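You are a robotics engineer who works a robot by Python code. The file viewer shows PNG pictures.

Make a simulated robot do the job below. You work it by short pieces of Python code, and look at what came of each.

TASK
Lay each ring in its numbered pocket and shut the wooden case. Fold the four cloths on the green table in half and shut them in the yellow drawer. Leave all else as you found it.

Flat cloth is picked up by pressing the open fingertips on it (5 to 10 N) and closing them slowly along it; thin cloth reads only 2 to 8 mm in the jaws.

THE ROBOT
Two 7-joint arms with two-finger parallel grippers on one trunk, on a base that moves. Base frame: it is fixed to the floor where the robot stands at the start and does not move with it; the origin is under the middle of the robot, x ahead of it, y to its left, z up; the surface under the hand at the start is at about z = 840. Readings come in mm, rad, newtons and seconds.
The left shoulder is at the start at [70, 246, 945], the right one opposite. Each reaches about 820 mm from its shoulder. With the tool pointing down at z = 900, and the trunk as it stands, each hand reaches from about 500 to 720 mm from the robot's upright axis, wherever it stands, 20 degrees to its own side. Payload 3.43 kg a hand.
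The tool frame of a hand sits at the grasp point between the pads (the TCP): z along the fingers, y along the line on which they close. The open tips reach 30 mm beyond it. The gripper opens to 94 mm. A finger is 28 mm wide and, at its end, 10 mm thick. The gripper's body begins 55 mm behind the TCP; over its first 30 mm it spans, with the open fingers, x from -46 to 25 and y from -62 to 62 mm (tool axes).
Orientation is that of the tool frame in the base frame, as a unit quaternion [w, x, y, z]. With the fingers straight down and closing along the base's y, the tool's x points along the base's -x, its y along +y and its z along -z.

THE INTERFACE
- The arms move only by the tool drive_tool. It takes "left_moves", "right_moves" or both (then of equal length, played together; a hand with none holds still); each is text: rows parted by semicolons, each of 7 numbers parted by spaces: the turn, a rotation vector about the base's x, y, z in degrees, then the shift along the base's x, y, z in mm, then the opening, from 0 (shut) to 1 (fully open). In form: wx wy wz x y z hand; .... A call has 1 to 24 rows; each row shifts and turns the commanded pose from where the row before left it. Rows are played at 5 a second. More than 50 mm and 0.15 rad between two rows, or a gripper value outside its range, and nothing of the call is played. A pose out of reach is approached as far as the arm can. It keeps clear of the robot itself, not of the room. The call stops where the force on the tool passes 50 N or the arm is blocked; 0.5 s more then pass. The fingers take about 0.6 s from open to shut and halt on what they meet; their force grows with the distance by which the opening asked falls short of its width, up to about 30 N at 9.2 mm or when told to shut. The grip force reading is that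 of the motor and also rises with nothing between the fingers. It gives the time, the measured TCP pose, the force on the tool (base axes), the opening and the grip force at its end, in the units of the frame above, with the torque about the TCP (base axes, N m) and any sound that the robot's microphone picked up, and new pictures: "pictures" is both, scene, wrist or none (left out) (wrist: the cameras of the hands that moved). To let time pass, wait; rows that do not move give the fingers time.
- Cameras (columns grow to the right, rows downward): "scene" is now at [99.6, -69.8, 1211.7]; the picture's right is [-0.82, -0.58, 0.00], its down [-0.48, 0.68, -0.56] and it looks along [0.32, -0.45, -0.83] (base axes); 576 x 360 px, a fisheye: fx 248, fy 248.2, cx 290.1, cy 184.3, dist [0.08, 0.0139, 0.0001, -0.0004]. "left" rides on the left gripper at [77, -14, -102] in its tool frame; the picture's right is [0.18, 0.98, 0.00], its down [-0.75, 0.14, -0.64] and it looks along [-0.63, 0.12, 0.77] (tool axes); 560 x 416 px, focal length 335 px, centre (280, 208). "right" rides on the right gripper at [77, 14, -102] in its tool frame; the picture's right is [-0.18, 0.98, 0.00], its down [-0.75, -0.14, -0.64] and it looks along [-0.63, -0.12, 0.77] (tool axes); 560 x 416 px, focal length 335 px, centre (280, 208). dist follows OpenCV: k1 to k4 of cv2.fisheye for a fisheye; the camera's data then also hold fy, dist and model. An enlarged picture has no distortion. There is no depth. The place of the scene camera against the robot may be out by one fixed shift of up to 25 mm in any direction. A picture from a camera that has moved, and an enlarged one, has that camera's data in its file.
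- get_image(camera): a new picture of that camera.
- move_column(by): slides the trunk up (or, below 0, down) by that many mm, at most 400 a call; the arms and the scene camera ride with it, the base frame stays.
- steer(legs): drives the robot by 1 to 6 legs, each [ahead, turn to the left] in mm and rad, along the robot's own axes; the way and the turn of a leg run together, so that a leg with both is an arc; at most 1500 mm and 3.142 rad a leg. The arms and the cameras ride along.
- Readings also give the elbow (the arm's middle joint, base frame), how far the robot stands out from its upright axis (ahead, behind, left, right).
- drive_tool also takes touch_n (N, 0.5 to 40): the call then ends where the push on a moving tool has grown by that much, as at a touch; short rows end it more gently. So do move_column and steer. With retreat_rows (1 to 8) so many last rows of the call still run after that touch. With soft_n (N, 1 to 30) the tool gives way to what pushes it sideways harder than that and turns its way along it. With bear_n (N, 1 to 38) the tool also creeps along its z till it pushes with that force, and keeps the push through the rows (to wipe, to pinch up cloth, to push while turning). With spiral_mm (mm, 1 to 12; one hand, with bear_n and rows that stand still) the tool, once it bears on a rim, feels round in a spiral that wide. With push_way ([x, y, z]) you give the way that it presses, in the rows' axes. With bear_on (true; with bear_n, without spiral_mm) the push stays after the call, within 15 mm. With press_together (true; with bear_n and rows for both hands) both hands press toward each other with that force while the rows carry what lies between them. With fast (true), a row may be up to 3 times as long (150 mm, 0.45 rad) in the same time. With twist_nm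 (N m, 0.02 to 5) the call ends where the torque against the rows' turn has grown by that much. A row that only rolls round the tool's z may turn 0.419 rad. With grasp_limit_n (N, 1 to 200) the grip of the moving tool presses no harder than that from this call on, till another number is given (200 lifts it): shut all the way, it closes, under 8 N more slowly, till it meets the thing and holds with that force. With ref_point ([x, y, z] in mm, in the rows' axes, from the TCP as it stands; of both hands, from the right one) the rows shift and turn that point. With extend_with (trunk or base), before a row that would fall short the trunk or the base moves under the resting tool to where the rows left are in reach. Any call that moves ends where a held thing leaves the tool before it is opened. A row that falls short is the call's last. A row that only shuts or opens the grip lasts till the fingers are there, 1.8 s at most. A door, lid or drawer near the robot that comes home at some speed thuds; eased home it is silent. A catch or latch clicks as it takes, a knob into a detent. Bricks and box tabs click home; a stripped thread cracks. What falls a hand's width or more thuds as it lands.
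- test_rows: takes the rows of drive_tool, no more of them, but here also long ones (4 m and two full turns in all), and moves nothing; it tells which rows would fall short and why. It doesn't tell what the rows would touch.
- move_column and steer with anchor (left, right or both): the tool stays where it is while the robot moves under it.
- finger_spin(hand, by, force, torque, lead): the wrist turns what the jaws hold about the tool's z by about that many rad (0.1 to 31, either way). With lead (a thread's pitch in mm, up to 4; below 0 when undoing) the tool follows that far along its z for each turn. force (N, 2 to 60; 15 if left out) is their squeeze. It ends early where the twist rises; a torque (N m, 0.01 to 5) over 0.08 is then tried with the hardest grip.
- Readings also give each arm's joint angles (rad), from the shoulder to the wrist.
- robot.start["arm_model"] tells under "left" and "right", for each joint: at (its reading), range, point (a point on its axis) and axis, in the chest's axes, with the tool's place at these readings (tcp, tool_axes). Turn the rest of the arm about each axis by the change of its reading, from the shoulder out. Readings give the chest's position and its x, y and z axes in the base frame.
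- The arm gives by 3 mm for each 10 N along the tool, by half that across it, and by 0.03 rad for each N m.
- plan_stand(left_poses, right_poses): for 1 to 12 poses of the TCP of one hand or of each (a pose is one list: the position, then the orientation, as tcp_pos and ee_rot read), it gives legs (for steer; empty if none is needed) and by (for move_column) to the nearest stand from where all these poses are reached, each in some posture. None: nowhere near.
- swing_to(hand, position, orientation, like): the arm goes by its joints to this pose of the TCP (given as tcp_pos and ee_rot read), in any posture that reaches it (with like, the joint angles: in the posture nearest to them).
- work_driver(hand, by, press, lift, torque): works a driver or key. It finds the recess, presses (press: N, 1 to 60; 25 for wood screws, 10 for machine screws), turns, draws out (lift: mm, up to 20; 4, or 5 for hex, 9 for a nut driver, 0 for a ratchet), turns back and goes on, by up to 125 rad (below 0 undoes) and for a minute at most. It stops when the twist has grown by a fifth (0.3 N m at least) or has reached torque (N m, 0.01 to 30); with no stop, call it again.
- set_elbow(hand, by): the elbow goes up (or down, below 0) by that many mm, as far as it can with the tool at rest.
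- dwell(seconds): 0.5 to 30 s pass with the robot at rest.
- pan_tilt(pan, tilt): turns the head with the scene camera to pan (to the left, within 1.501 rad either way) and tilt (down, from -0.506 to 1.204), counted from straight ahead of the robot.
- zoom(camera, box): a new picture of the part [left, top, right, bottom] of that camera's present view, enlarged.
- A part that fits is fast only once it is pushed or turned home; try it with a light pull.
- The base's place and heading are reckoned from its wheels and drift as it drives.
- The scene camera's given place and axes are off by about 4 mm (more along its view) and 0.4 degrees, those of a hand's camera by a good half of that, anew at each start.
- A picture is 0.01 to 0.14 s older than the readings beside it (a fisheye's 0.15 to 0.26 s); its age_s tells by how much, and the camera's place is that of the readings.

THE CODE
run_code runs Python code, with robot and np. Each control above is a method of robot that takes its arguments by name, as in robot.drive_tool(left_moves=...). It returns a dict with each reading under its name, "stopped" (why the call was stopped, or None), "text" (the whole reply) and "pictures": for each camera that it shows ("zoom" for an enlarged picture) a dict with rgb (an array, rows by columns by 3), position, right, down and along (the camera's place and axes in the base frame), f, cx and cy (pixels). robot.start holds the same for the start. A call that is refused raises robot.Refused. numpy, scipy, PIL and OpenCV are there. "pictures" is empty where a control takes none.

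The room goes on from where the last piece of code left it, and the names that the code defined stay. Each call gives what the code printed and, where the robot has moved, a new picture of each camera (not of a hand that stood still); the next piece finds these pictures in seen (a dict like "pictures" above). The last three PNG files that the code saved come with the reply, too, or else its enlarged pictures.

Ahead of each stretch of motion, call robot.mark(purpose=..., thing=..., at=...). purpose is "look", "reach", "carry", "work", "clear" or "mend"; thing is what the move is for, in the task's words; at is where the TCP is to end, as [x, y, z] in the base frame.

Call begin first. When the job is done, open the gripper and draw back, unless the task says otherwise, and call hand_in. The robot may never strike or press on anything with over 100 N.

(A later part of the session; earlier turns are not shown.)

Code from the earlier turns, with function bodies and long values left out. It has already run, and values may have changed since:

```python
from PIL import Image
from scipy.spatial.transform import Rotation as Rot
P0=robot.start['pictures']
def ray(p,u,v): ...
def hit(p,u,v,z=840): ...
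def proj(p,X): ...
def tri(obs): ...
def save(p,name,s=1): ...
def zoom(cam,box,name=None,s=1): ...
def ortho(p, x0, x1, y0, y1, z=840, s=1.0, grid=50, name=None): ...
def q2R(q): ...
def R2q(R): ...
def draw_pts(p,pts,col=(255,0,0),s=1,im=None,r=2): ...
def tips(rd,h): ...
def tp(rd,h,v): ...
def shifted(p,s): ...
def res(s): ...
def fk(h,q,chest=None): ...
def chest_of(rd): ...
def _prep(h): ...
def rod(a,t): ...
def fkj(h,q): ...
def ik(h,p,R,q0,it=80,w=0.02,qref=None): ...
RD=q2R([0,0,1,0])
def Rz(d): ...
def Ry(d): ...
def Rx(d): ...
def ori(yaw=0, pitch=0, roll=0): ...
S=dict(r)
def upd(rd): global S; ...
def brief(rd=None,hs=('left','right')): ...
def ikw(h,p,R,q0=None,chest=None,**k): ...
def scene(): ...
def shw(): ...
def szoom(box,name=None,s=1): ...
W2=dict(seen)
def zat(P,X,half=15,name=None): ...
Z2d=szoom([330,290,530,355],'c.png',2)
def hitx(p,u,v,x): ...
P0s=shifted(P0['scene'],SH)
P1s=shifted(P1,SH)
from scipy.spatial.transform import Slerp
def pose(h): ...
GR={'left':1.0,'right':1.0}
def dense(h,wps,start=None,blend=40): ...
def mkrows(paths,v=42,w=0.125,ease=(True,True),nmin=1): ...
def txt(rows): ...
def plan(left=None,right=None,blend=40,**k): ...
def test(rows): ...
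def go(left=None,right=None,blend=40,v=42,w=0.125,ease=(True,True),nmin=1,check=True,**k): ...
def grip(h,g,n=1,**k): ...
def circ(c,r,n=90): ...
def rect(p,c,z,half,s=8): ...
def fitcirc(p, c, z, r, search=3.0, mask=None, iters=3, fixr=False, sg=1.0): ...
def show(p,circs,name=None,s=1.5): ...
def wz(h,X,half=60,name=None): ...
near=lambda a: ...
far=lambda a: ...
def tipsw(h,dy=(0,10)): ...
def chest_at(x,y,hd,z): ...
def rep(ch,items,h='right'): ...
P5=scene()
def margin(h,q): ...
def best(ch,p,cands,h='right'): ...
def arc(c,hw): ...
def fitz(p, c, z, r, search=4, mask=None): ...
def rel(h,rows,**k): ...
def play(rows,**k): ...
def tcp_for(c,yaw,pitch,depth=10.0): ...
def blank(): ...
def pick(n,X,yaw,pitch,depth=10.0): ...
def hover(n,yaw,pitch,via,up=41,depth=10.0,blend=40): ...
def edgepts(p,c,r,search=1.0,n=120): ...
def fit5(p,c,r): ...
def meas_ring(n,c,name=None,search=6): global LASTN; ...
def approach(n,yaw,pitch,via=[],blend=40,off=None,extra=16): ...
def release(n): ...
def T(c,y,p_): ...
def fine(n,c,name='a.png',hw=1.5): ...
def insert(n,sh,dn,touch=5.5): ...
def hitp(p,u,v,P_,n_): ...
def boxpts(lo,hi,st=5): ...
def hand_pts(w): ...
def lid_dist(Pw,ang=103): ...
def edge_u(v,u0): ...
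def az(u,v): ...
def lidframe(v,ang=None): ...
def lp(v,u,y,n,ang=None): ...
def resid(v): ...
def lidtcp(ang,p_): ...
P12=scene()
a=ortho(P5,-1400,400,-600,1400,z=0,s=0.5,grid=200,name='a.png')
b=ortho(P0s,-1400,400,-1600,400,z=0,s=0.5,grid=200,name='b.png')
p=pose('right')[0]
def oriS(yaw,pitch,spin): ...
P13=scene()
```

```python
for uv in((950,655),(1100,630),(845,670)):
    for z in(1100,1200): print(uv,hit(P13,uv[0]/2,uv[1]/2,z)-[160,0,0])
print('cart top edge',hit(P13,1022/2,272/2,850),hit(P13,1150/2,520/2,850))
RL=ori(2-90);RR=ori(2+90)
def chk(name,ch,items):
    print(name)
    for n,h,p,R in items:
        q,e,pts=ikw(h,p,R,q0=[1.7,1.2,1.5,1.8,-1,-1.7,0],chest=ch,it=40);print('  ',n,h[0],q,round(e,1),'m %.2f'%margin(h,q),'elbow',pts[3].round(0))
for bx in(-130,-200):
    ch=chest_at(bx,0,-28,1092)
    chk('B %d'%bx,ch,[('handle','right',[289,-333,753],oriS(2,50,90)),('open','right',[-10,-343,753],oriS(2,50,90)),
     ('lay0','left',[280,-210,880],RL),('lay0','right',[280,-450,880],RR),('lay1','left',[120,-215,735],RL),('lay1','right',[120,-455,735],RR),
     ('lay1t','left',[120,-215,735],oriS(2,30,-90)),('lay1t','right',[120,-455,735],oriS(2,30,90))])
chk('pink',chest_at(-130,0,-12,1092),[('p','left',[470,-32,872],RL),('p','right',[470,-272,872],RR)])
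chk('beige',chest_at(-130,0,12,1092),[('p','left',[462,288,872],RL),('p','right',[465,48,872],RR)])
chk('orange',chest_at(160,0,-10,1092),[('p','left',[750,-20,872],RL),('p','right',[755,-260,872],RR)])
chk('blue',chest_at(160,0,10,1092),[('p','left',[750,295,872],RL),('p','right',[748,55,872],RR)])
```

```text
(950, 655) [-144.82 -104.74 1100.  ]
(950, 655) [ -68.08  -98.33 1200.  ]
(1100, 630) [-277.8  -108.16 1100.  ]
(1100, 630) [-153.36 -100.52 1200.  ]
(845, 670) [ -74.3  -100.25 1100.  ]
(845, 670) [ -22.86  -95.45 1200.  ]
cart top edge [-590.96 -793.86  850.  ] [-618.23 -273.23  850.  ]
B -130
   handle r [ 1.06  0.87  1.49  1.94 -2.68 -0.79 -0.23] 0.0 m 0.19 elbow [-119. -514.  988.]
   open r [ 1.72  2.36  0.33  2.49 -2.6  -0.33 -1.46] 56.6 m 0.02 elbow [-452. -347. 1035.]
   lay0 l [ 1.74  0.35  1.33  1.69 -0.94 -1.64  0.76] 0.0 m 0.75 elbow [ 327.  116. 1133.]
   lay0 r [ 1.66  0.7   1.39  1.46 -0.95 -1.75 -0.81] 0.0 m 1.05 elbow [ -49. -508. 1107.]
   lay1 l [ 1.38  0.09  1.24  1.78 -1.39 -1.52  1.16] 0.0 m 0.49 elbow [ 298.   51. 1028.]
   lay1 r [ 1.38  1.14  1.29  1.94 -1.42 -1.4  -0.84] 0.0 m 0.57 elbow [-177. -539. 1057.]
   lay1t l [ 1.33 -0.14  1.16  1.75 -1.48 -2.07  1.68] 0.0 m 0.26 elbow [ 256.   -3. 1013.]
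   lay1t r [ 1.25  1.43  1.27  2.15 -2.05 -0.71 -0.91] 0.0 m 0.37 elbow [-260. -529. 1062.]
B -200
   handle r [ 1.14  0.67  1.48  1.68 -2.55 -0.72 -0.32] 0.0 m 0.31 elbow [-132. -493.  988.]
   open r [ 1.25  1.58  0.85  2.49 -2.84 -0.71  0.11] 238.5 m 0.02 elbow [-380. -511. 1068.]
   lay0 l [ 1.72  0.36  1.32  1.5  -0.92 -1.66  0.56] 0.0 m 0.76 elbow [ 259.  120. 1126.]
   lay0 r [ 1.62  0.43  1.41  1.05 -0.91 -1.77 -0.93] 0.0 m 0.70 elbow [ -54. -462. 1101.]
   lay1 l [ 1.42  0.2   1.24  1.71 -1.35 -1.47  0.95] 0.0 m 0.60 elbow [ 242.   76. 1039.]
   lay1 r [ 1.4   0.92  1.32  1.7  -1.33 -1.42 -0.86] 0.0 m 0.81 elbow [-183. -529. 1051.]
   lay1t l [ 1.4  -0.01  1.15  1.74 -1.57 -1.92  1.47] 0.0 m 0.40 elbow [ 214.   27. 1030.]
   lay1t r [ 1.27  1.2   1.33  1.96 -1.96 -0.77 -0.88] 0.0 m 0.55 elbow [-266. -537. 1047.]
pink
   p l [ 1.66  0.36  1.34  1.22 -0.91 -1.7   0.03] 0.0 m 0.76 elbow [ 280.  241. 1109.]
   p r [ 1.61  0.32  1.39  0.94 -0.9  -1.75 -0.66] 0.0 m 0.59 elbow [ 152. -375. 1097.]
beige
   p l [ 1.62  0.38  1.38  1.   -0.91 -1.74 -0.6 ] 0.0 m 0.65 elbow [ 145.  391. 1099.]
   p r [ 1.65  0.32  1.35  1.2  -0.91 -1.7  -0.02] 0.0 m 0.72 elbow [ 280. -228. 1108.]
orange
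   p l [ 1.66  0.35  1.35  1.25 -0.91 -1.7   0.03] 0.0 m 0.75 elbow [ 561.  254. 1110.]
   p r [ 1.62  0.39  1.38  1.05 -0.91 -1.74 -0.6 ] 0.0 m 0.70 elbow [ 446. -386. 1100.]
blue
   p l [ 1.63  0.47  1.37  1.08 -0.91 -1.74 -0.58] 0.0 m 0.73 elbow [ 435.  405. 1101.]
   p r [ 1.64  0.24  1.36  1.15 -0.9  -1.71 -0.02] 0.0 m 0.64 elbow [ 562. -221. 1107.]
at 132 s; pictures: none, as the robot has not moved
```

```python
for bx,hd in((-140,-42),(-160,-36)):
    ch=chest_at(bx,0,hd,1092)
    chk('B %d %d'%(bx,hd),ch,[('handle','right',[289,-333,757],oriS(2,35,90)),('mid','right',[140,-338,757],oriS(2,35,90)),('open','right',[-10,-343,757],oriS(2,35,90)),
     ('lay0','left',[280,-210,880],RL),('lay0','right',[280,-450,880],RR),('lay1','left',[100,-215,735],RL),('lay1','right',[100,-455,735],RR),
     ('lay1t','left',[120,-215,735],oriS(2,30,-90)),('lay1t','right',[120,-455,735],oriS(2,30,90))])
```

```text
B -140 -42
   handle r [ 1.33  0.39  1.35  1.59 -1.98 -0.88 -0.62] 0.0 m 0.79 elbow [-108. -472. 1020.]
   mid r [ 1.24  0.86  1.34  2.14 -2.24 -0.96 -0.48] 0.0 m 0.37 elbow [-240. -510. 1016.]
   open r [ 1.13  1.41  1.21  2.49 -2.51 -0.81 -0.6 ] 16.9 m 0.02 elbow [-394. -481. 1051.]
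   lay0 l [ 1.77  0.73  1.29  1.95 -0.99 -1.65  0.88] 0.0 m 0.57 elbow [ 364.  109. 1131.]
   lay0 r [ 1.61  0.19  1.43  1.   -0.91 -1.78 -0.99] 0.0 m 0.59 elbow [ -55. -443. 1098.]
   lay1 l [ 1.43  0.33  1.19  2.   -1.46 -1.47  1.37] 0.0 m 0.52 elbow [ 329.    1. 1041.]
   lay1 r [ 1.39  0.77  1.32  1.73 -1.35 -1.45 -0.91] 0.0 m 0.78 elbow [-208. -513. 1045.]
   lay1t l [ 1.47  0.05  1.07  1.93 -1.41 -1.98  1.85] 0.0 m 0.45 elbow [ 284.  -64. 1048.]
   lay1t r [ 1.27  1.    1.35  1.92 -1.88 -0.8  -1.01] 0.0 m 0.59 elbow [-278. -513. 1033.]
B -160 -36
   handle r [ 1.34  0.49  1.35  1.62 -2.01 -0.89 -0.56] 0.0 m 0.85 elbow [-102. -482. 1023.]
   mid r [ 1.24  0.94  1.33  2.17 -2.27 -0.97 -0.41] 0.0 m 0.35 elbow [-230. -522. 1022.]
   open r [ 1.15  1.48  1.16  2.49 -2.59 -0.82 -0.5 ] 38.2 m 0.02 elbow [-381. -497. 1060.]
   lay0 l [ 1.75  0.58  1.3   1.78 -0.96 -1.65  0.76] 0.0 m 0.73 elbow [ 327.  117. 1131.]
   lay0 r [ 1.62  0.31  1.41  1.06 -0.91 -1.77 -0.95] 0.0 m 0.71 elbow [ -54. -457. 1101.]
   lay1 l [ 1.42  0.26  1.21  1.9  -1.42 -1.48  1.23] 0.0 m 0.61 elbow [ 298.   31. 1040.]
   lay1 r [ 1.39  0.88  1.31  1.77 -1.36 -1.43 -0.88] 0.0 m 0.74 elbow [-205. -525. 1048.]
   lay1t l [ 1.44  0.02  1.1   1.85 -1.47 -1.97  1.71] 0.0 m 0.43 elbow [ 261.  -25. 1040.]
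   lay1t r [ 1.27  1.1   1.34  1.96 -1.92 -0.78 -0.95] 0.0 m 0.56 elbow [-273. -525. 1039.]
at 132 s; pictures: none, as the robot has not moved
```

```python
robot.mark(purpose='reach',thing='handle of the yellow drawer',at=[289,-333,757])
upd(robot.pan_tilt(pan=0.0,tilt=0.92))
upd(robot.steer(legs=[[-335,0],[0,np.radians(-40)]]))
brief();P14=scene();save(P14,'a.png',2)
ZH=zat(P14,[300,-333,745],55,'b.png')
```

```text
left [ 317.   -26.9 1009.5] z [-0.  0. -1.] y [0.63 0.78 0.  ] w 94.0 gf 0.0 F [-0.3, 0.1, -0.4] q [ 2.22  1.32  1.22  2.15 -0.56 -2.13  1.55]
right [-138.  -600.7  965.3] z [ 0.44 -0.36 -0.82] y [ 0.14  0.93 -0.33] w 47.1 gf 0.1 F [0.2, -0.3, -0.1] q [ 1.48  2.02  1.74  2.37 -1.37 -1.23  0.14]
base [-181.5, -9.3, -0.676] chest [-183.3, -12.2, 1092.7] t 138.6 []
at 139 s; pictures: scene, right, left, a.png, b.png
```

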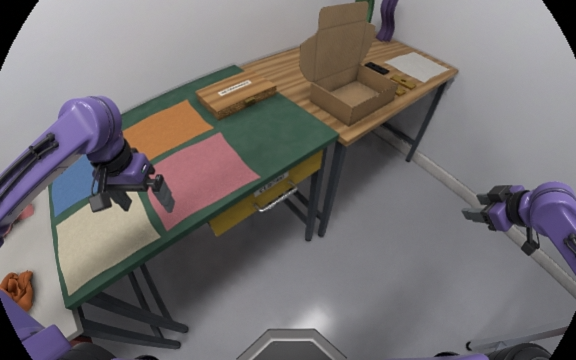

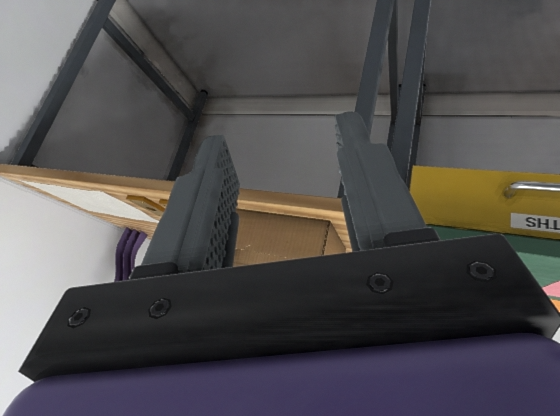

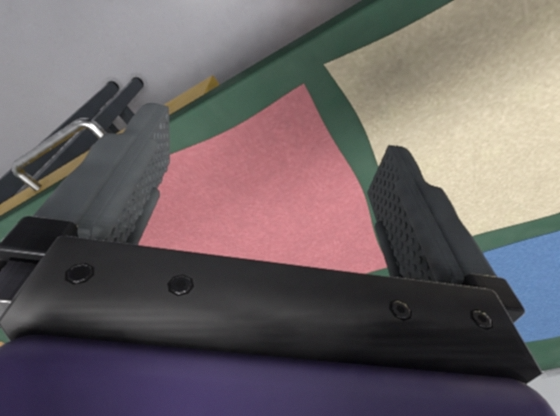

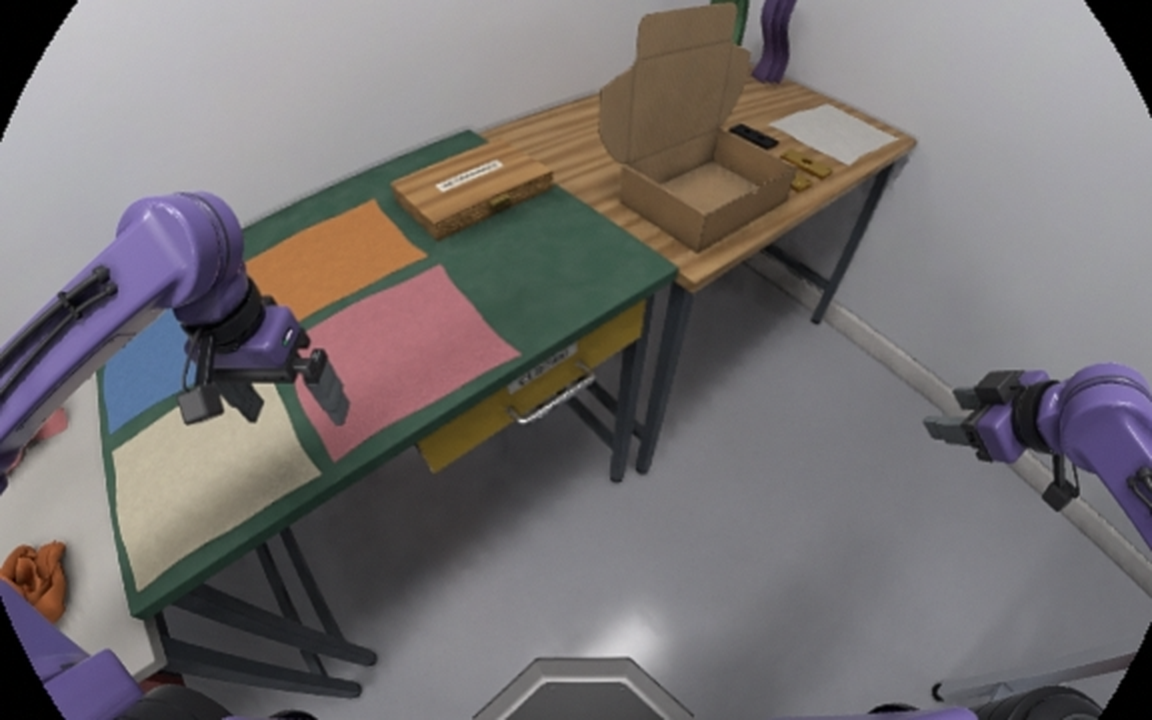

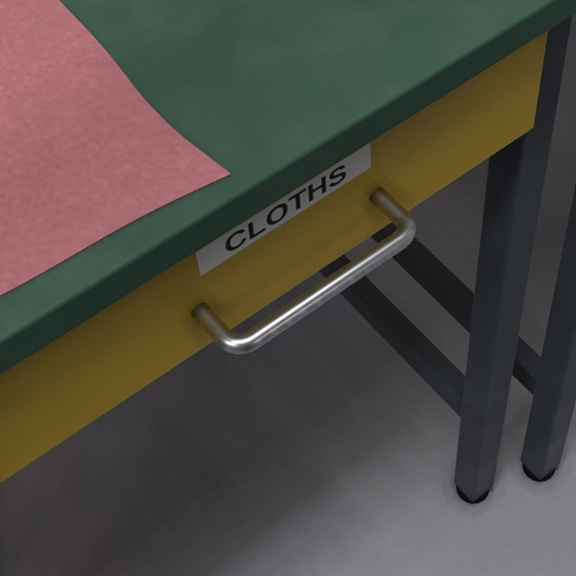

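```python
for z in(742,746):
    print(z,hit(ZH,201,313,z),hit(ZH,379,197,z),hit(ZH,325,290,z))
print('pink corner',hit(ZH,230,174,836))
RH=oriS(2,38,90)
bar=np.array([297,-333,747.])
t=bar-RH@np.array([0,0,14]);print(t)
go(right=[([130,-400,850],oriS(-10,38,80),0.4),(t-RH@np.array([0,0,55]),RH,0.36)],blend=80)
brief(hs=['right'])
WH=robot.get_image(camera='right')['pictures']['right']
Image.fromarray(draw_pts(WH,[bar+[-0.035*d,d,0] for d in range(-60,61,20)],s=2,r=3)).save('a.png')
ZH2=zat(P14,[280,-333,770],40,'b.png',1.5)
```

```text
742 [ 319.4  -278.23  742.  ] [ 321.3  -417.56  742.  ] [ 285.78 -346.7   742.  ]
746 [ 316.99 -277.16  746.  ] [ 318.88 -415.62  746.  ] [ 283.58 -345.2   746.  ]
pink corner [ 329.23 -317.07  836.  ]
[ 288.39 -333.3   758.03]
right [ 252.4 -333.7  801.1] z [ 0.61  0.02 -0.79] y [-0.79 -0.03 -0.61] w 33.9 gf 0.1 F [0.1, 0.7, -0.5] q [ 1.31  0.5   1.47  1.73 -2.02 -0.99 -0.55]
base [-181.5, -9.3, -0.676] chest [-183.2, -12.1, 1092.7] t 142.3 []
Traceback (most recent call last):
  File "code64", line 12, in <module>
    ZH2=zat(P14,[280,-333,770],40,'b.png',1.5)
TypeError: zat() takes from 2 to 4 positional arguments but 5 were given
at 142 s; pictures: scene, right, a.png
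```

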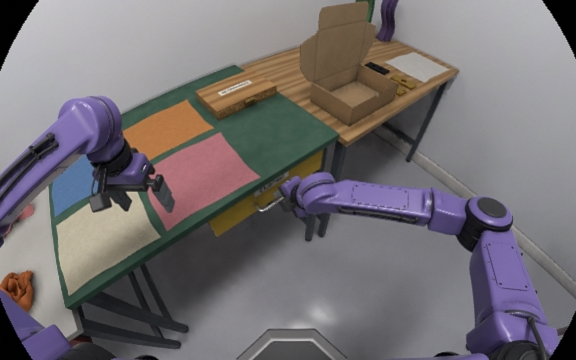

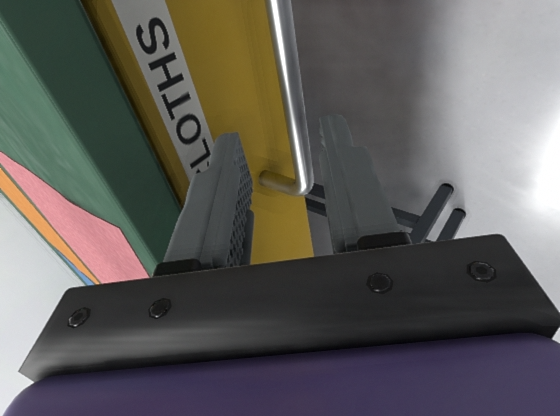

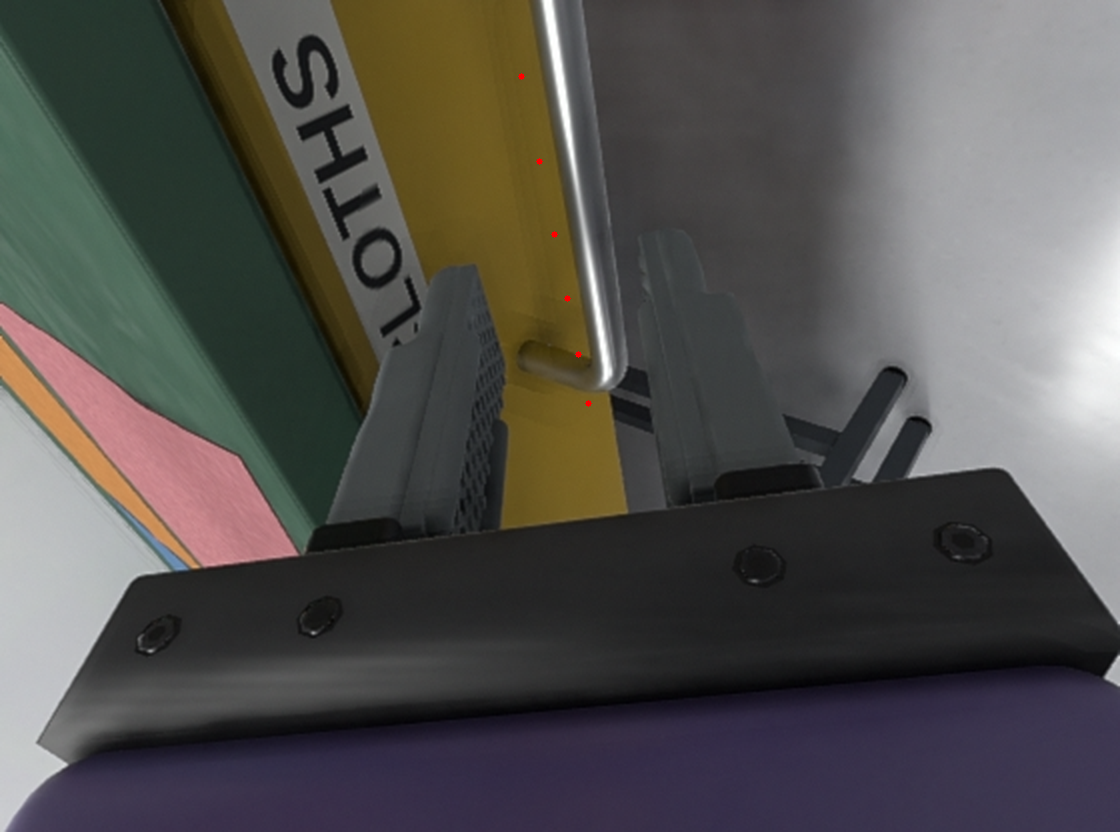

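```python
print(tri([(WH,527/2,356/2),(ZH,201,313)]))
for z in(743,746,749):
    print(z,hit(WH,561/2,20/2,z),hit(WH,607/2,350/2,z),hit(WH,527/2,356/2,z))
print('edge',hit(WH,2/2,15/2,838),hit(WH,312/2,535/2,838),'pink',hit(WH,242/2,457/2,838))
print('edge scene',hit(ZH,0,325,836),hit(ZH,540,0,836))
```

```text
(array([ 321.82, -279.2 ,  741.53]), [1.9201050396844248, 1.920105039684323])
743 [ 287.35 -383.51  743.  ] [ 287.01 -294.27  743.  ] [ 322.87 -280.2   743.  ]
746 [ 284.89 -384.24  746.  ] [ 284.56 -297.06  746.  ] [ 319.58 -283.32  746.  ]
749 [ 282.43 -384.96  749.  ] [ 282.11 -299.86  749.  ] [ 316.29 -286.44  749.  ]
edge [ 304.49 -407.7   838.  ] [ 312.42 -291.87  838.  ] pink [ 328.15 -312.19  838.  ]
edge scene [ 321.02 -168.8   836.  ] [ 323.18 -548.61  836.  ]
at 142 s; pictures: none, as the robot has not moved
```

```python
RH=oriS(0.6,38,90);bar=np.array([287.3,-347,745.])
t=bar-RH@np.array([0,0,17])
robot.mark(purpose='reach',thing='handle of the yellow drawer',at=t.tolist())
go(right=[(t-RH@np.array([0,0,30]),RH,0.29),(t,RH,0.29)],blend=12,v=22,touch_n=8)
brief(hs=['right'])
o=wz('right',bar,90,'a.png')
if not S['stopped']:
    grip('right',0);brief(hs=['right'])
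```

```text
right [ 278.  -348.5  758.2] z [ 0.62  0.01 -0.79] y [-0.79 -0.01 -0.62] w 26.9 gf 0.1 F [-0.1, 0.3, 0.0] q [ 1.24  0.41  1.45  1.54 -2.08 -0.89 -0.61]
base [-181.5, -9.3, -0.676] chest [-183.1, -12.1, 1092.6] t 145.1 []
right [ 277.4 -347.9  758.9] z [ 0.62  0.   -0.79] y [-0.79 -0.02 -0.62] w 11.7 gf 30.3 F [1.8, -0.3, 3.5] q [ 1.24  0.41  1.45  1.54 -2.08 -0.89 -0.61]
base [-181.5, -9.3, -0.676] chest [-182.9, -12.0, 1092.6] t 145.7 []
at 146 s; pictures: scene, right, a.png
```

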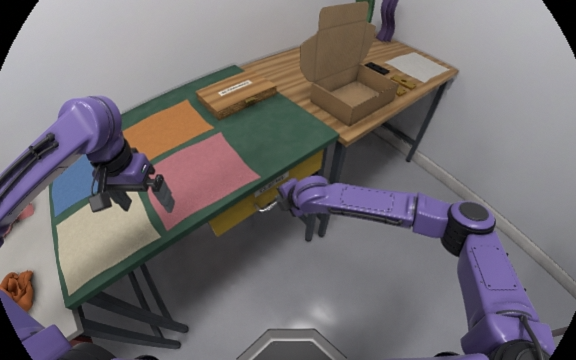

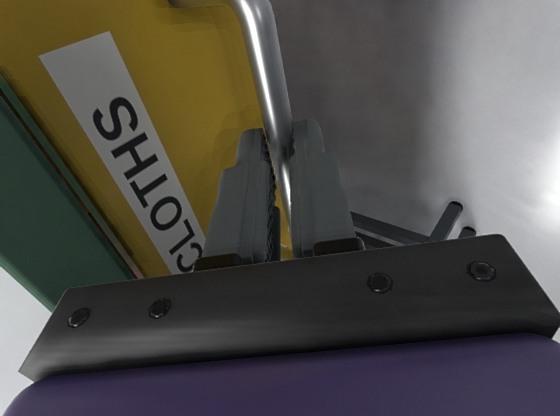

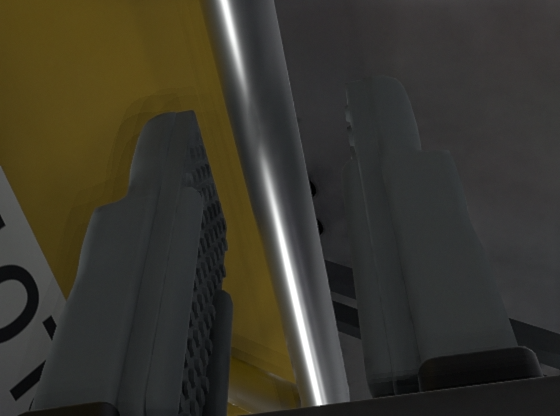

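```python
PH0=pose('right')[0].copy()
dpull=-np.array([np.cos(np.radians(.6)),np.sin(np.radians(.6)),0])
robot.mark(purpose='work',thing='yellow drawer',at=(PH0+dpull*290).tolist())
print(test({'right':np.array([[0,0,0,*(dpull*20),0]]*17)}))
rel('right',[dpull*s for s in(5,12,20,25,25,25,25,23,18,12)],soft_n=8);brief(hs=['right']);print(pose('right')[0]-PH0)
P15=scene();zat(P15,[220,-340,760],80,'a.png');
```

```text
right hand would fall short: row 16, 17 (row 16: joint 4 at its end (1 is at the shoulder); short by 18.0 mm and 0.0 rad; the last pose is in reach with the trunk moved by 50.0 mm; with extend_with the robot looks for a place from which the rows are in reach)
right [  89.2 -349.9  759. ] z [ 0.63  0.   -0.78] y [-0.78 -0.01 -0.63] w 11.7 gf 30.4 F [3.2, 0.3, 2.1] q [ 1.19  0.99  1.33  2.23 -2.42 -0.94 -0.36]
base [-181.5, -9.3, -0.676] chest [-182.8, -12.1, 1092.6] t 148.4 []
[-188.2   -2.     0.1]
at 148 s; pictures: scene, right, a.png
```

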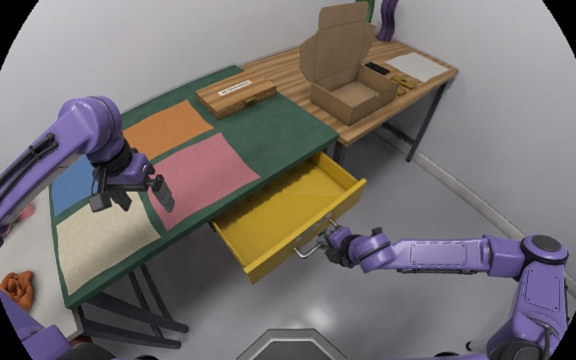

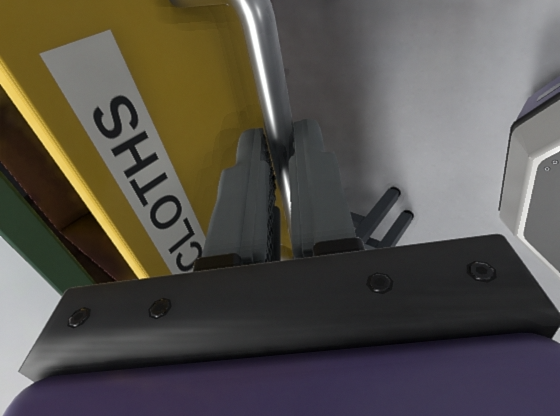

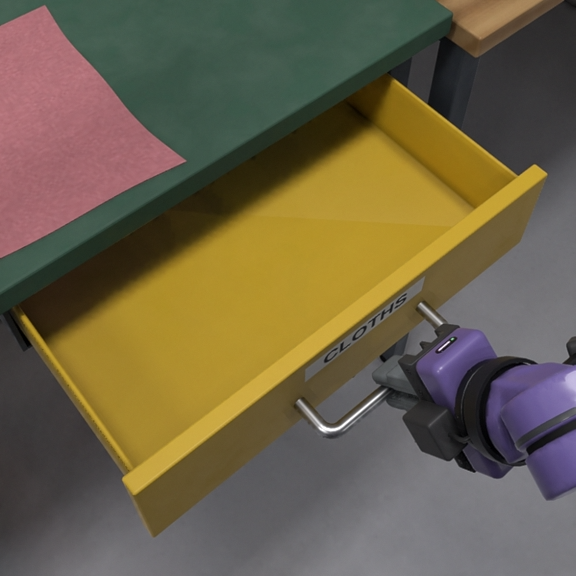

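```python
rel('right',[dpull*s for s in(10,15,15,15,15,15,12,8)],touch_n=9);brief(hs=['right']);print(pose('right')[0]-PH0)
P15=scene();ZD=zat(P15,[180,-340,760],95,'a.png');save(ZD,'a.png',2)
```

```text
right [ -16.4 -352.4  758.8] z [ 0.63  0.   -0.78] y [-0.78 -0.02 -0.63] w 11.7 gf 30.5 F [3.1, -2.1, 3.3] q [ 1.13  1.36  1.21  2.49 -2.66 -0.83 -0.41]
base [-181.5, -9.3, -0.676] chest [-183.1, -12.1, 1092.6] t 153.1 []
[-293.8   -4.5   -0.1]
at 153 s; pictures: scene, right, a.png
```

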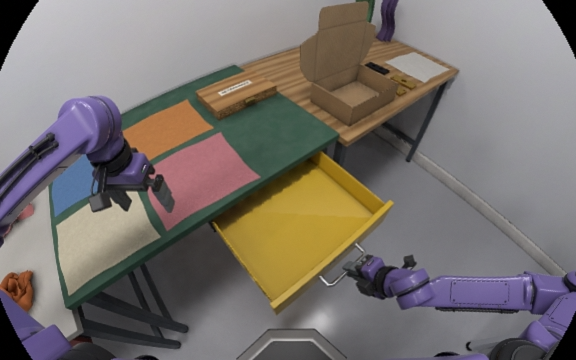

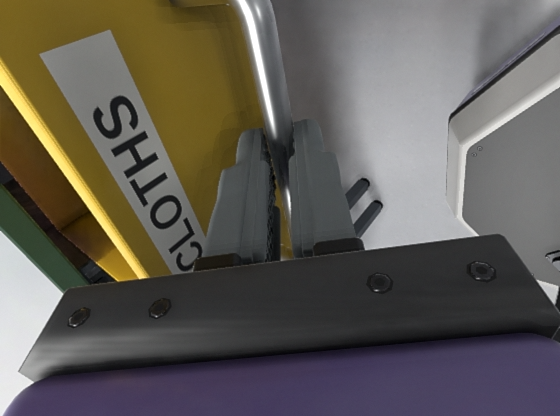

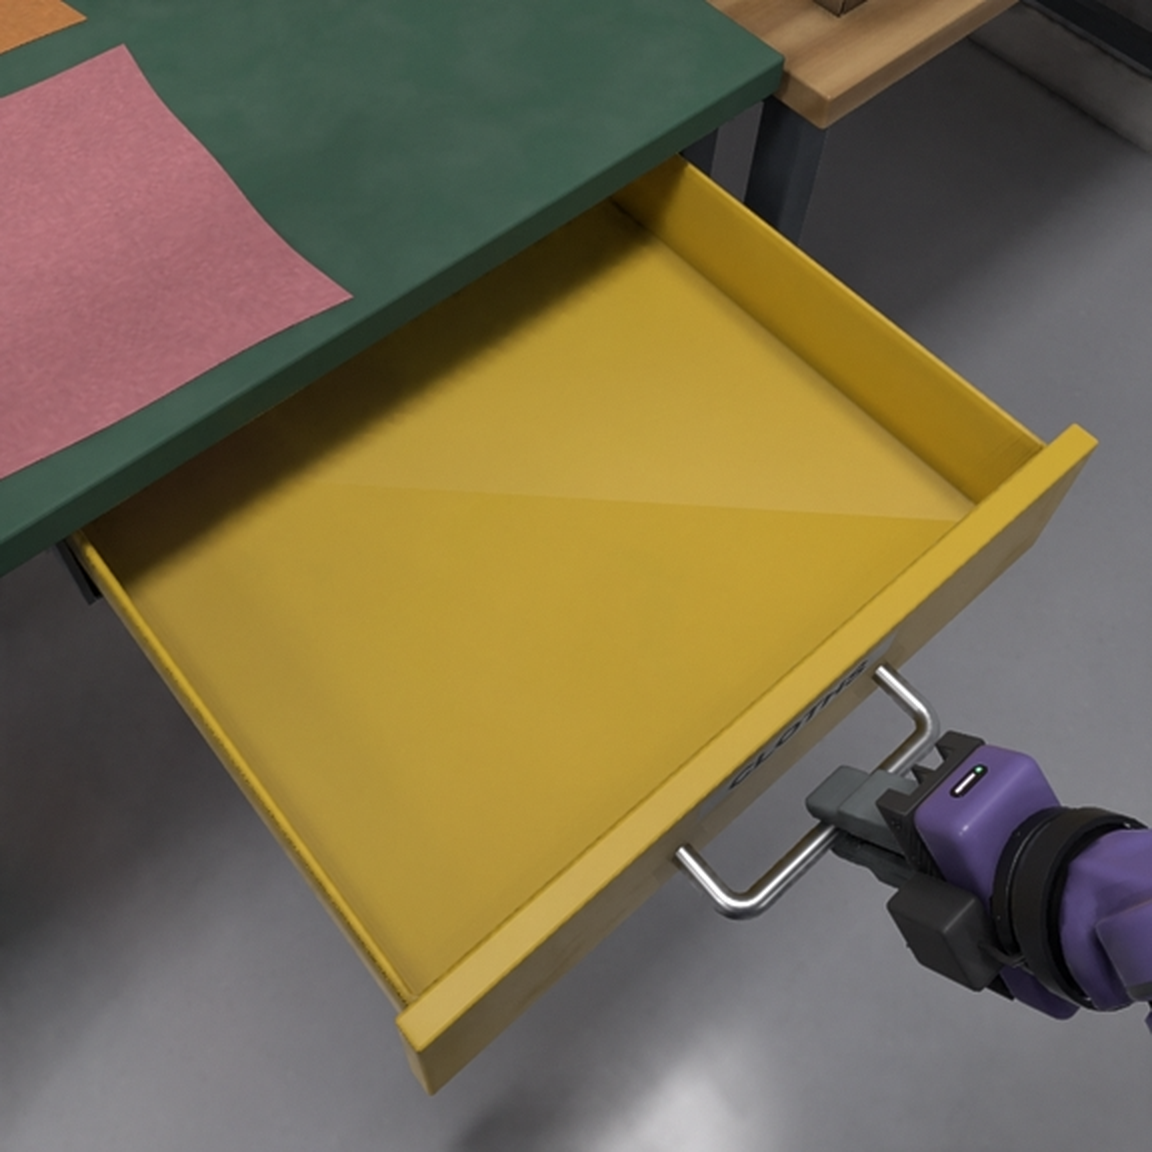

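```python
xf=26.5
TL=hitx(ZD,416/2,1050/2,xf-3);TR=hitx(ZD,1098/2,440/2,xf+3);BLo=hitx(ZD,432/2,1095/2,xf-3);print(TL,TR,BLo)
print('posts',hit(ZD,683/2,851/2,742),hit(ZD,880/2,671/2,742))
for z in(790,800):
    print(z,'front',hit(ZD,416/2,1050/2,z),hit(ZD,397/2,1022/2,z),hit(ZD,1098/2,440/2,z),hit(ZD,1075/2,424/2,z))
    print(z,'side R',hit(ZD,680/2,157/2,z-8),hit(ZD,1040/2,450/2,z-8),'side L',hit(ZD,85/2,535/2,z-8),hit(ZD,410/2,1000/2,z-8))
for z in(690,700,710): print(z,'floor R',hit(ZD,640/2,228/2,z),hit(ZD,975/2,505/2,z))
print('table',hit(ZD,782/2,55/2,836),hit(ZD,0,548/2,836))
```

```text
[  23.5  -134.55  840.49] [  29.5  -542.66  842.06] [  23.5  -135.36  731.04]
posts [  28.84 -285.07  742.  ] [  31.19 -422.96  742.  ]
790 front [  31.84 -137.15  790.  ] [  44.64 -137.14  790.  ] [  38.71 -584.75  790.  ] [  52.46 -583.62  790.  ]
790 side R [ 332.68 -562.03  782.  ] [  55.44 -562.11  782.  ] side L [ 325.23 -144.73  782.  ] [  49.41 -146.44  782.  ]
800 front [  30.19 -136.63  800.  ] [  42.77 -136.63  800.  ] [  36.94 -576.66  800.  ] [  50.46 -575.55  800.  ]
800 side R [ 326.03 -554.43  792.  ] [  53.41 -554.52  792.  ] side L [ 318.7 -144.1  792. ] [  47.49 -145.78  792.  ]
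690 floor R [ 360.94 -563.39  690.  ] [  73.93 -570.85  690.  ]
700 floor R [ 354.77 -556.78  700.  ] [  71.91 -564.14  700.  ]
710 floor R [ 348.59 -550.17  710.  ] [  69.88 -557.42  710.  ]
table [ 321.48 -628.91  836.  ] [ 308.22 -107.86  836.  ]
at 153 s; pictures: none, as the robot has not moved
```

```python
def base(): 
    b=S['robot x, y, heading'];return np.array([b[0],b[1],0.]),np.degrees(b[2])
def after(legs):
    b,h=base();h=np.radians(h);b=b.copy()
    for d,t in legs:
        if abs(t)<1e-6: b[:2]+=d*np.array([np.cos(h),np.sin(h)])
        else: b[:2]+=d/t*np.array([np.sin(h+t)-np.sin(h),np.cos(h)-np.cos(h+t)])
        h+=t
    return b,np.degrees(h)
def before(legs,p,R):
    # the pose to take now, so that it is (p,R) after the legs
    b0,h0=base();b1,h1=after(legs);Q=Rz(h0-h1);return b0+Q@(np.array(p,float)-b1),Q@R
legs=[[50,np.radians(27)]];print(after(legs))
TY=1.0
pl,Rl=before(legs,[455,-47,965],ori(TY-90));pr,Rr=before(legs,[459,-287,965],ori(TY+90));print(pl,pr)
robot.mark(purpose='clear',thing='handle of the yellow drawer',at=[-25,-385,810])
grip('right',0.29)
p,R=pose('right')
rw=[(p+[-15,-20,22],oriS(0.6,27,90),0.29),(p+[-10,-45,90],oriS(0,12,85),0.4),(pr*0.5+p*0.5+[0,0,80],oriS(-10,5,80),0.55),(pr,Rr,0.64)]
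p2,R2=pose('left');sl=Slerp([0,1],Rot.from_matrix([R2,Rl]))
lw=[(p2+(pl-p2)*f,sl(f).as_matrix(),1-0.36*f) for f in(0.06,0.25,0.62,1)]
rows=plan(left=lw,right=rw,blend=40);print(len(rows['left']),test(rows))
```

```text
(array([-136.69,  -30.42,    0.  ]), np.float64(-11.731946950843653))
[ 338.17 -292.7   965.  ] [ 232.78 -508.35  965.  ]
14 right hand would fall short: row 2 (row 2: joint 4 at its end (1 is at the shoulder); short by 12.0 mm and 0.052 rad; another posture of the arm reaches the last pose; with extend_with the robot looks for a place from which the rows are in reach)
at 155 s; pictures: scene, right
```

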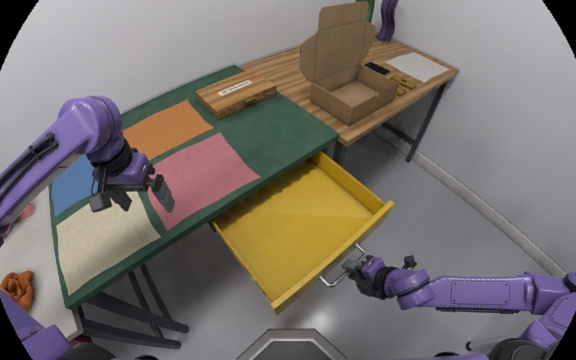

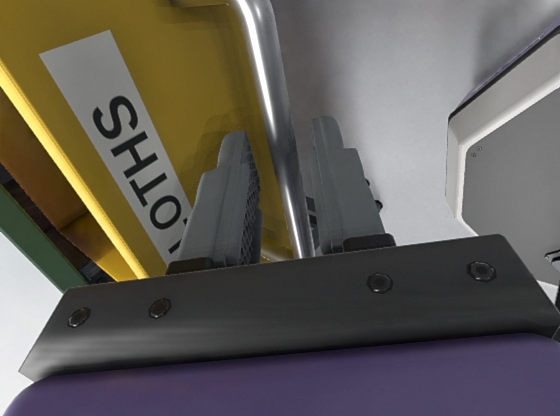

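```python
barp=p+R@np.array([0,0,17])
R1=oriS(0.6,22,90);R2_=oriS(0,8,88)
rw=[(barp+[0,-22,0]-R1@np.array([0,0,30]),R1,0.29),(barp+[0,-50,0]-R2_@np.array([0,0,110]),R2_,0.35),(pr*0.5+p*0.5+[0,0,80],oriS(-10,3,80),0.55),(pr,Rr,0.64)]
lw=[(p2+(pl-p2)*f,sl(f).as_matrix(),1-0.36*f) for f in(0.1,0.3,0.65,1)]
rows=plan(left=lw,right=rw,blend=15);t=test(rows);print(len(rows['left']),t)
assert 'short' not in t
robot.mark(purpose='reach',thing='pink cloth',at=[459,-287,873])
play(rows);brief()
upd(robot.steer(legs=legs));brief()
P16=scene();save(P16,'a.png',2)
```

```text
14 every row is in reach
left [ 337.9 -295.9  964. ] z [-0.  0. -1.] y [ 0.9  -0.44 -0.  ] w 60.5 gf 0.1 F [1.0, 0.2, 0.4] q [ 1.73  0.42  1.52  1.28 -0.78 -1.99  0.17]
right [ 232.3 -508.2  963.9] z [-0.01 -0.   -1.  ] y [-0.9   0.44  0.01] w 60.0 gf 0.0 F [-0.1, -0.9, -0.2] q [ 1.74  0.31  1.45  0.97 -0.75 -1.97 -0.48]
base [-181.5, -9.3, -0.676] chest [-183.1, -12.3, 1092.9] t 158.3 []
left [454.1 -47.4 965.6] z [-0.  0. -1.] y [1.   0.02 0.  ] w 60.5 gf 0.1 F [-0.2, 0.0, 0.6] q [ 1.73  0.42  1.51  1.28 -0.78 -1.99  0.16]
right [ 455.6 -286.5  963.7] z [-0.01 -0.01 -1.  ] y [-1.   -0.01  0.01] w 60.0 gf 0.0 F [-0.3, 0.2, -0.3] q [ 1.74  0.31  1.45  0.97 -0.75 -1.97 -0.48]
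base [-140.5, -34.3, -0.202] chest [-138.1, -33.3, 1092.8] t 160.4 []
at 160 s; pictures: scene, right, left, a.png
```

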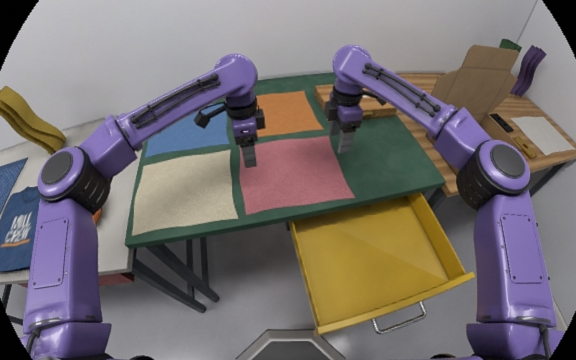

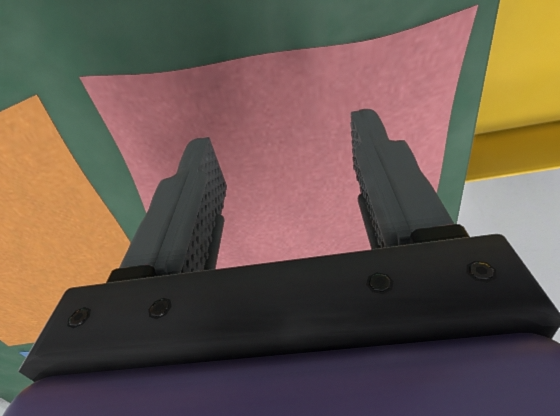

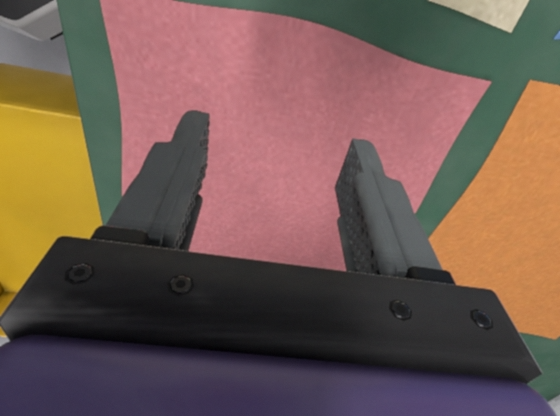

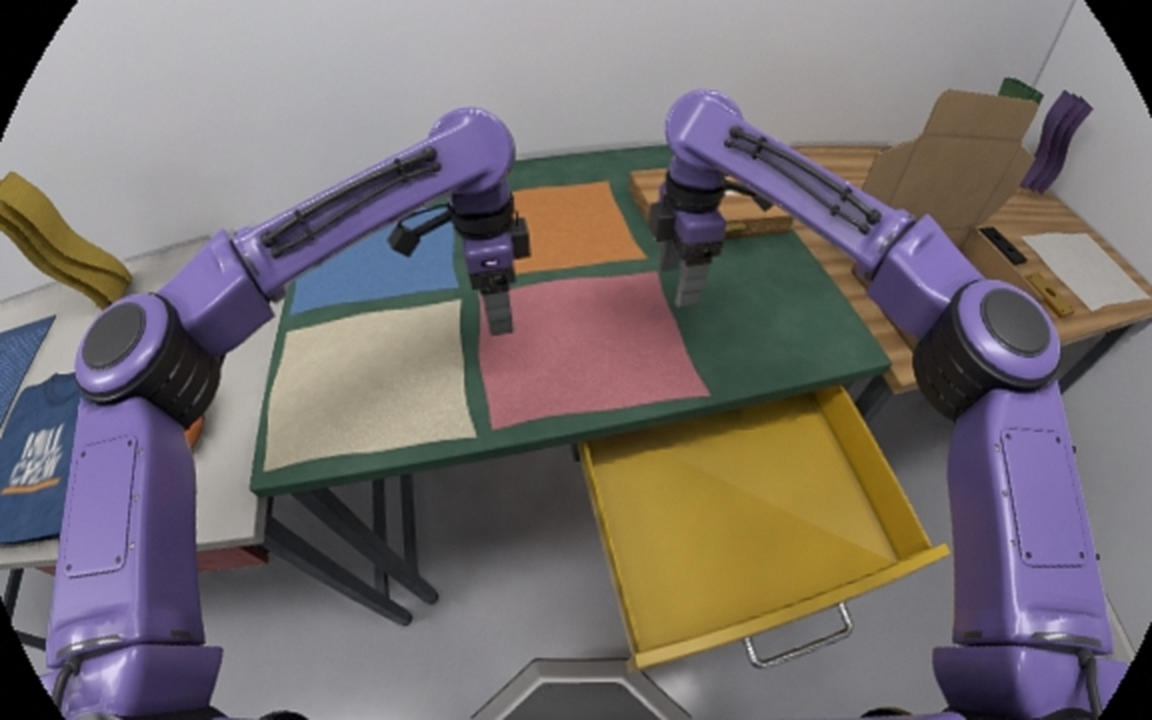

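```python
pl_,pr_=seen['left'],seen['right']
def corners_pred(h,p):
    t,R=pose(h);w=S[h+'_grip_width']/2+0.8
    return [proj(p,t+R@np.array([14,s*w,30])).round(1) for s in(-1,1)]
print(corners_pred('left',pl_),corners_pred('right',pr_))
za=zoom('left',[180,95,240,140]);zb=zoom('left',[325,120,385,165])
Image.fromarray(np.hstack([draw_pts(za,tipsw('left',(0.8,)),r=3),draw_pts(zb,tipsw('left',(0.8,)),r=3)])).save('b.png')
for h,p,uvs in(('right',pr_,((80,77),(478,5),(290,55))),('left',pl_,((491,81),(300,22),(101,0)))):
    print(h,[hit(p,u,v,838.5).round(1) for u,v in uvs])
A=ortho(pl_,300,640,-340,10,z=838.5,s=2,grid=20);B=ortho(pr_,300,640,-340,10,z=838.5,s=2,grid=20)
Image.fromarray(np.hstack([A,B])).save('a.png')
Zp=szoom([225,125,365,225]);ortho(Zp,300,640,-340,10,z=836,s=2,grid=20,name='c.png');
```

```text
[array([210.4, 109.2]), array([355.1, 134.3])] [array([204.7, 133.6]), array([346.7, 109. ])]
right [array([ 586.1, -310.5,  838.5]), array([ 332.1, -308.5,  838.5]), array([ 445.9, -300.1,  838.5])]
left [array([594.9, -20.5, 838.5]), array([459.9, -12.6, 838.5]), array([343. , -25.3, 838.5])]
at 160 s; pictures: b.png, a.png, c.png
```

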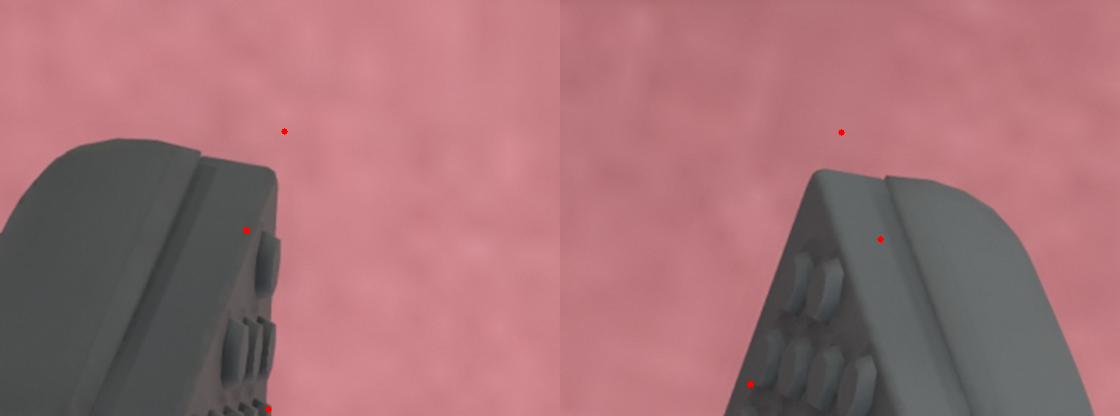

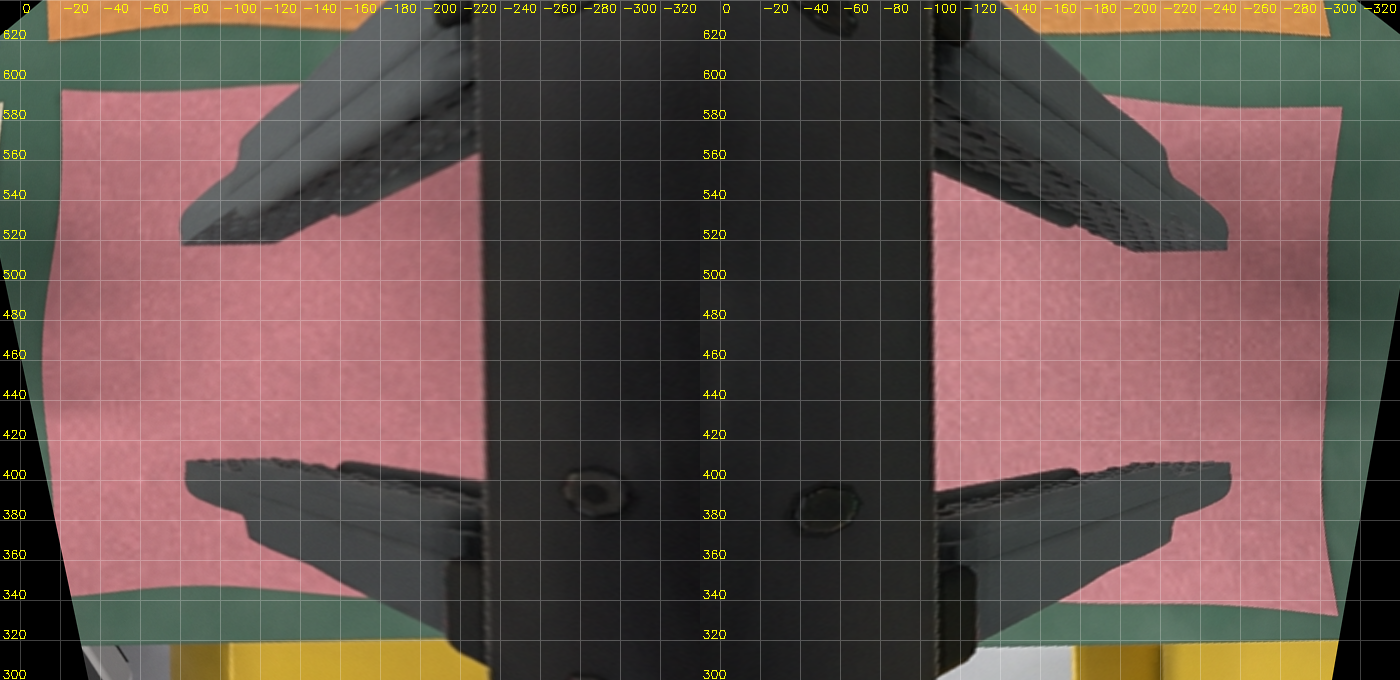

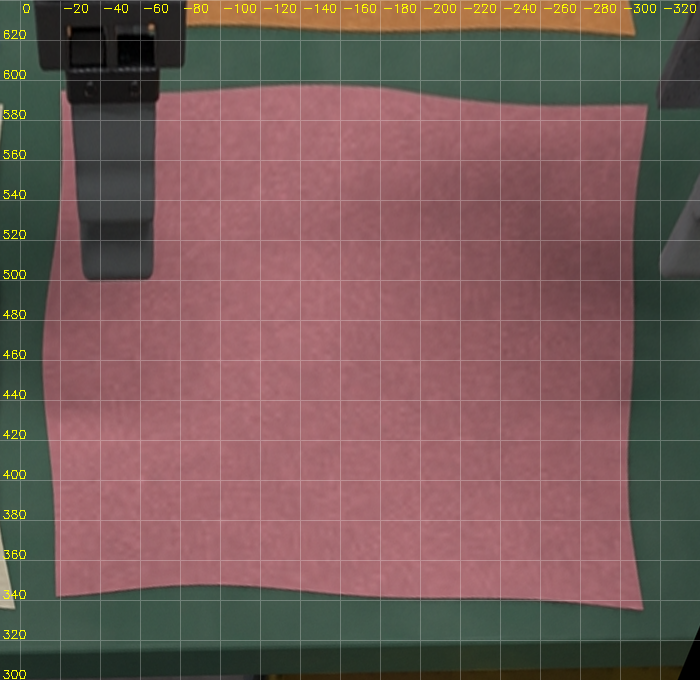

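```python
def both(rowsL,rowsR=None,**k):
    rowsR=rowsL if rowsR is None else rowsR
    f=lambda h,rr:np.array([[0,0,0,*r_[:3],r_[3] if len(r_)>3 else GR[h]] for r_ in rr],float)
    return play({'left':f('left',rowsL),'right':f('right',rowsR)},**k)
def down_to(A,B,g=0.64,z=875):
    d=np.array(A)-np.array(B);yw=np.degrees(np.arctan2(-d[0],d[1]))
    go(left=[([A[0],A[1],z+35],ori(yw-90),g),([A[0],A[1],z],ori(yw-90),g)],right=[([B[0],B[1],z+35],ori(yw+90),g),([B[0],B[1],z],ori(yw+90),g)],blend=20,v=30)
    brief()
robot.mark(purpose='reach',thing='pink cloth',at=[463.3,-278,872])
down_to([469.7,-42],[463.3,-278])
robot.mark(purpose='work',thing='pink cloth',at=[463.3,-278,871])
both([[0,0,0,0.64]]*5,bear_n=7);brief()
```

```text
left [467.8 -44.3 873.5] z [-0.  0. -1.] y [ 1.   -0.03 -0.  ] w 60.5 gf 0.1 F [0.5, 0.3, 0.0] q [ 1.56  0.41  1.5   1.22 -0.98 -1.82 -0.01]
right [ 463.3 -277.5  875. ] z [-0.01  0.   -1.  ] y [-1.    0.03  0.01] w 60.0 gf 0.0 F [-0.2, -1.1, 0.5] q [ 1.61  0.27  1.39  0.93 -0.89 -1.76 -0.56]
base [-140.5, -34.3, -0.202] chest [-138.5, -33.8, 1092.8] t 162.1 []
left [468.7 -45.  870.3] z [ 0.  0. -1.] y [ 1.   -0.03  0.  ] w 60.5 gf 0.0 F [1.5, 0.3, 8.1] q [ 1.55  0.4   1.5   1.22 -0.99 -1.8  -0.02]
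right [ 463.1 -277.1  872.1] z [ 0.  0. -1.] y [-1.    0.03  0.  ] w 60.0 gf 0.0 F [2.7, -0.1, 7.9] q [ 1.6   0.27  1.39  0.93 -0.9  -1.75 -0.56]
base [-140.5, -34.3, -0.202] chest [-138.9, -33.0, 1091.7] t 163.3 []
at 163 s; pictures: scene, right, left
```

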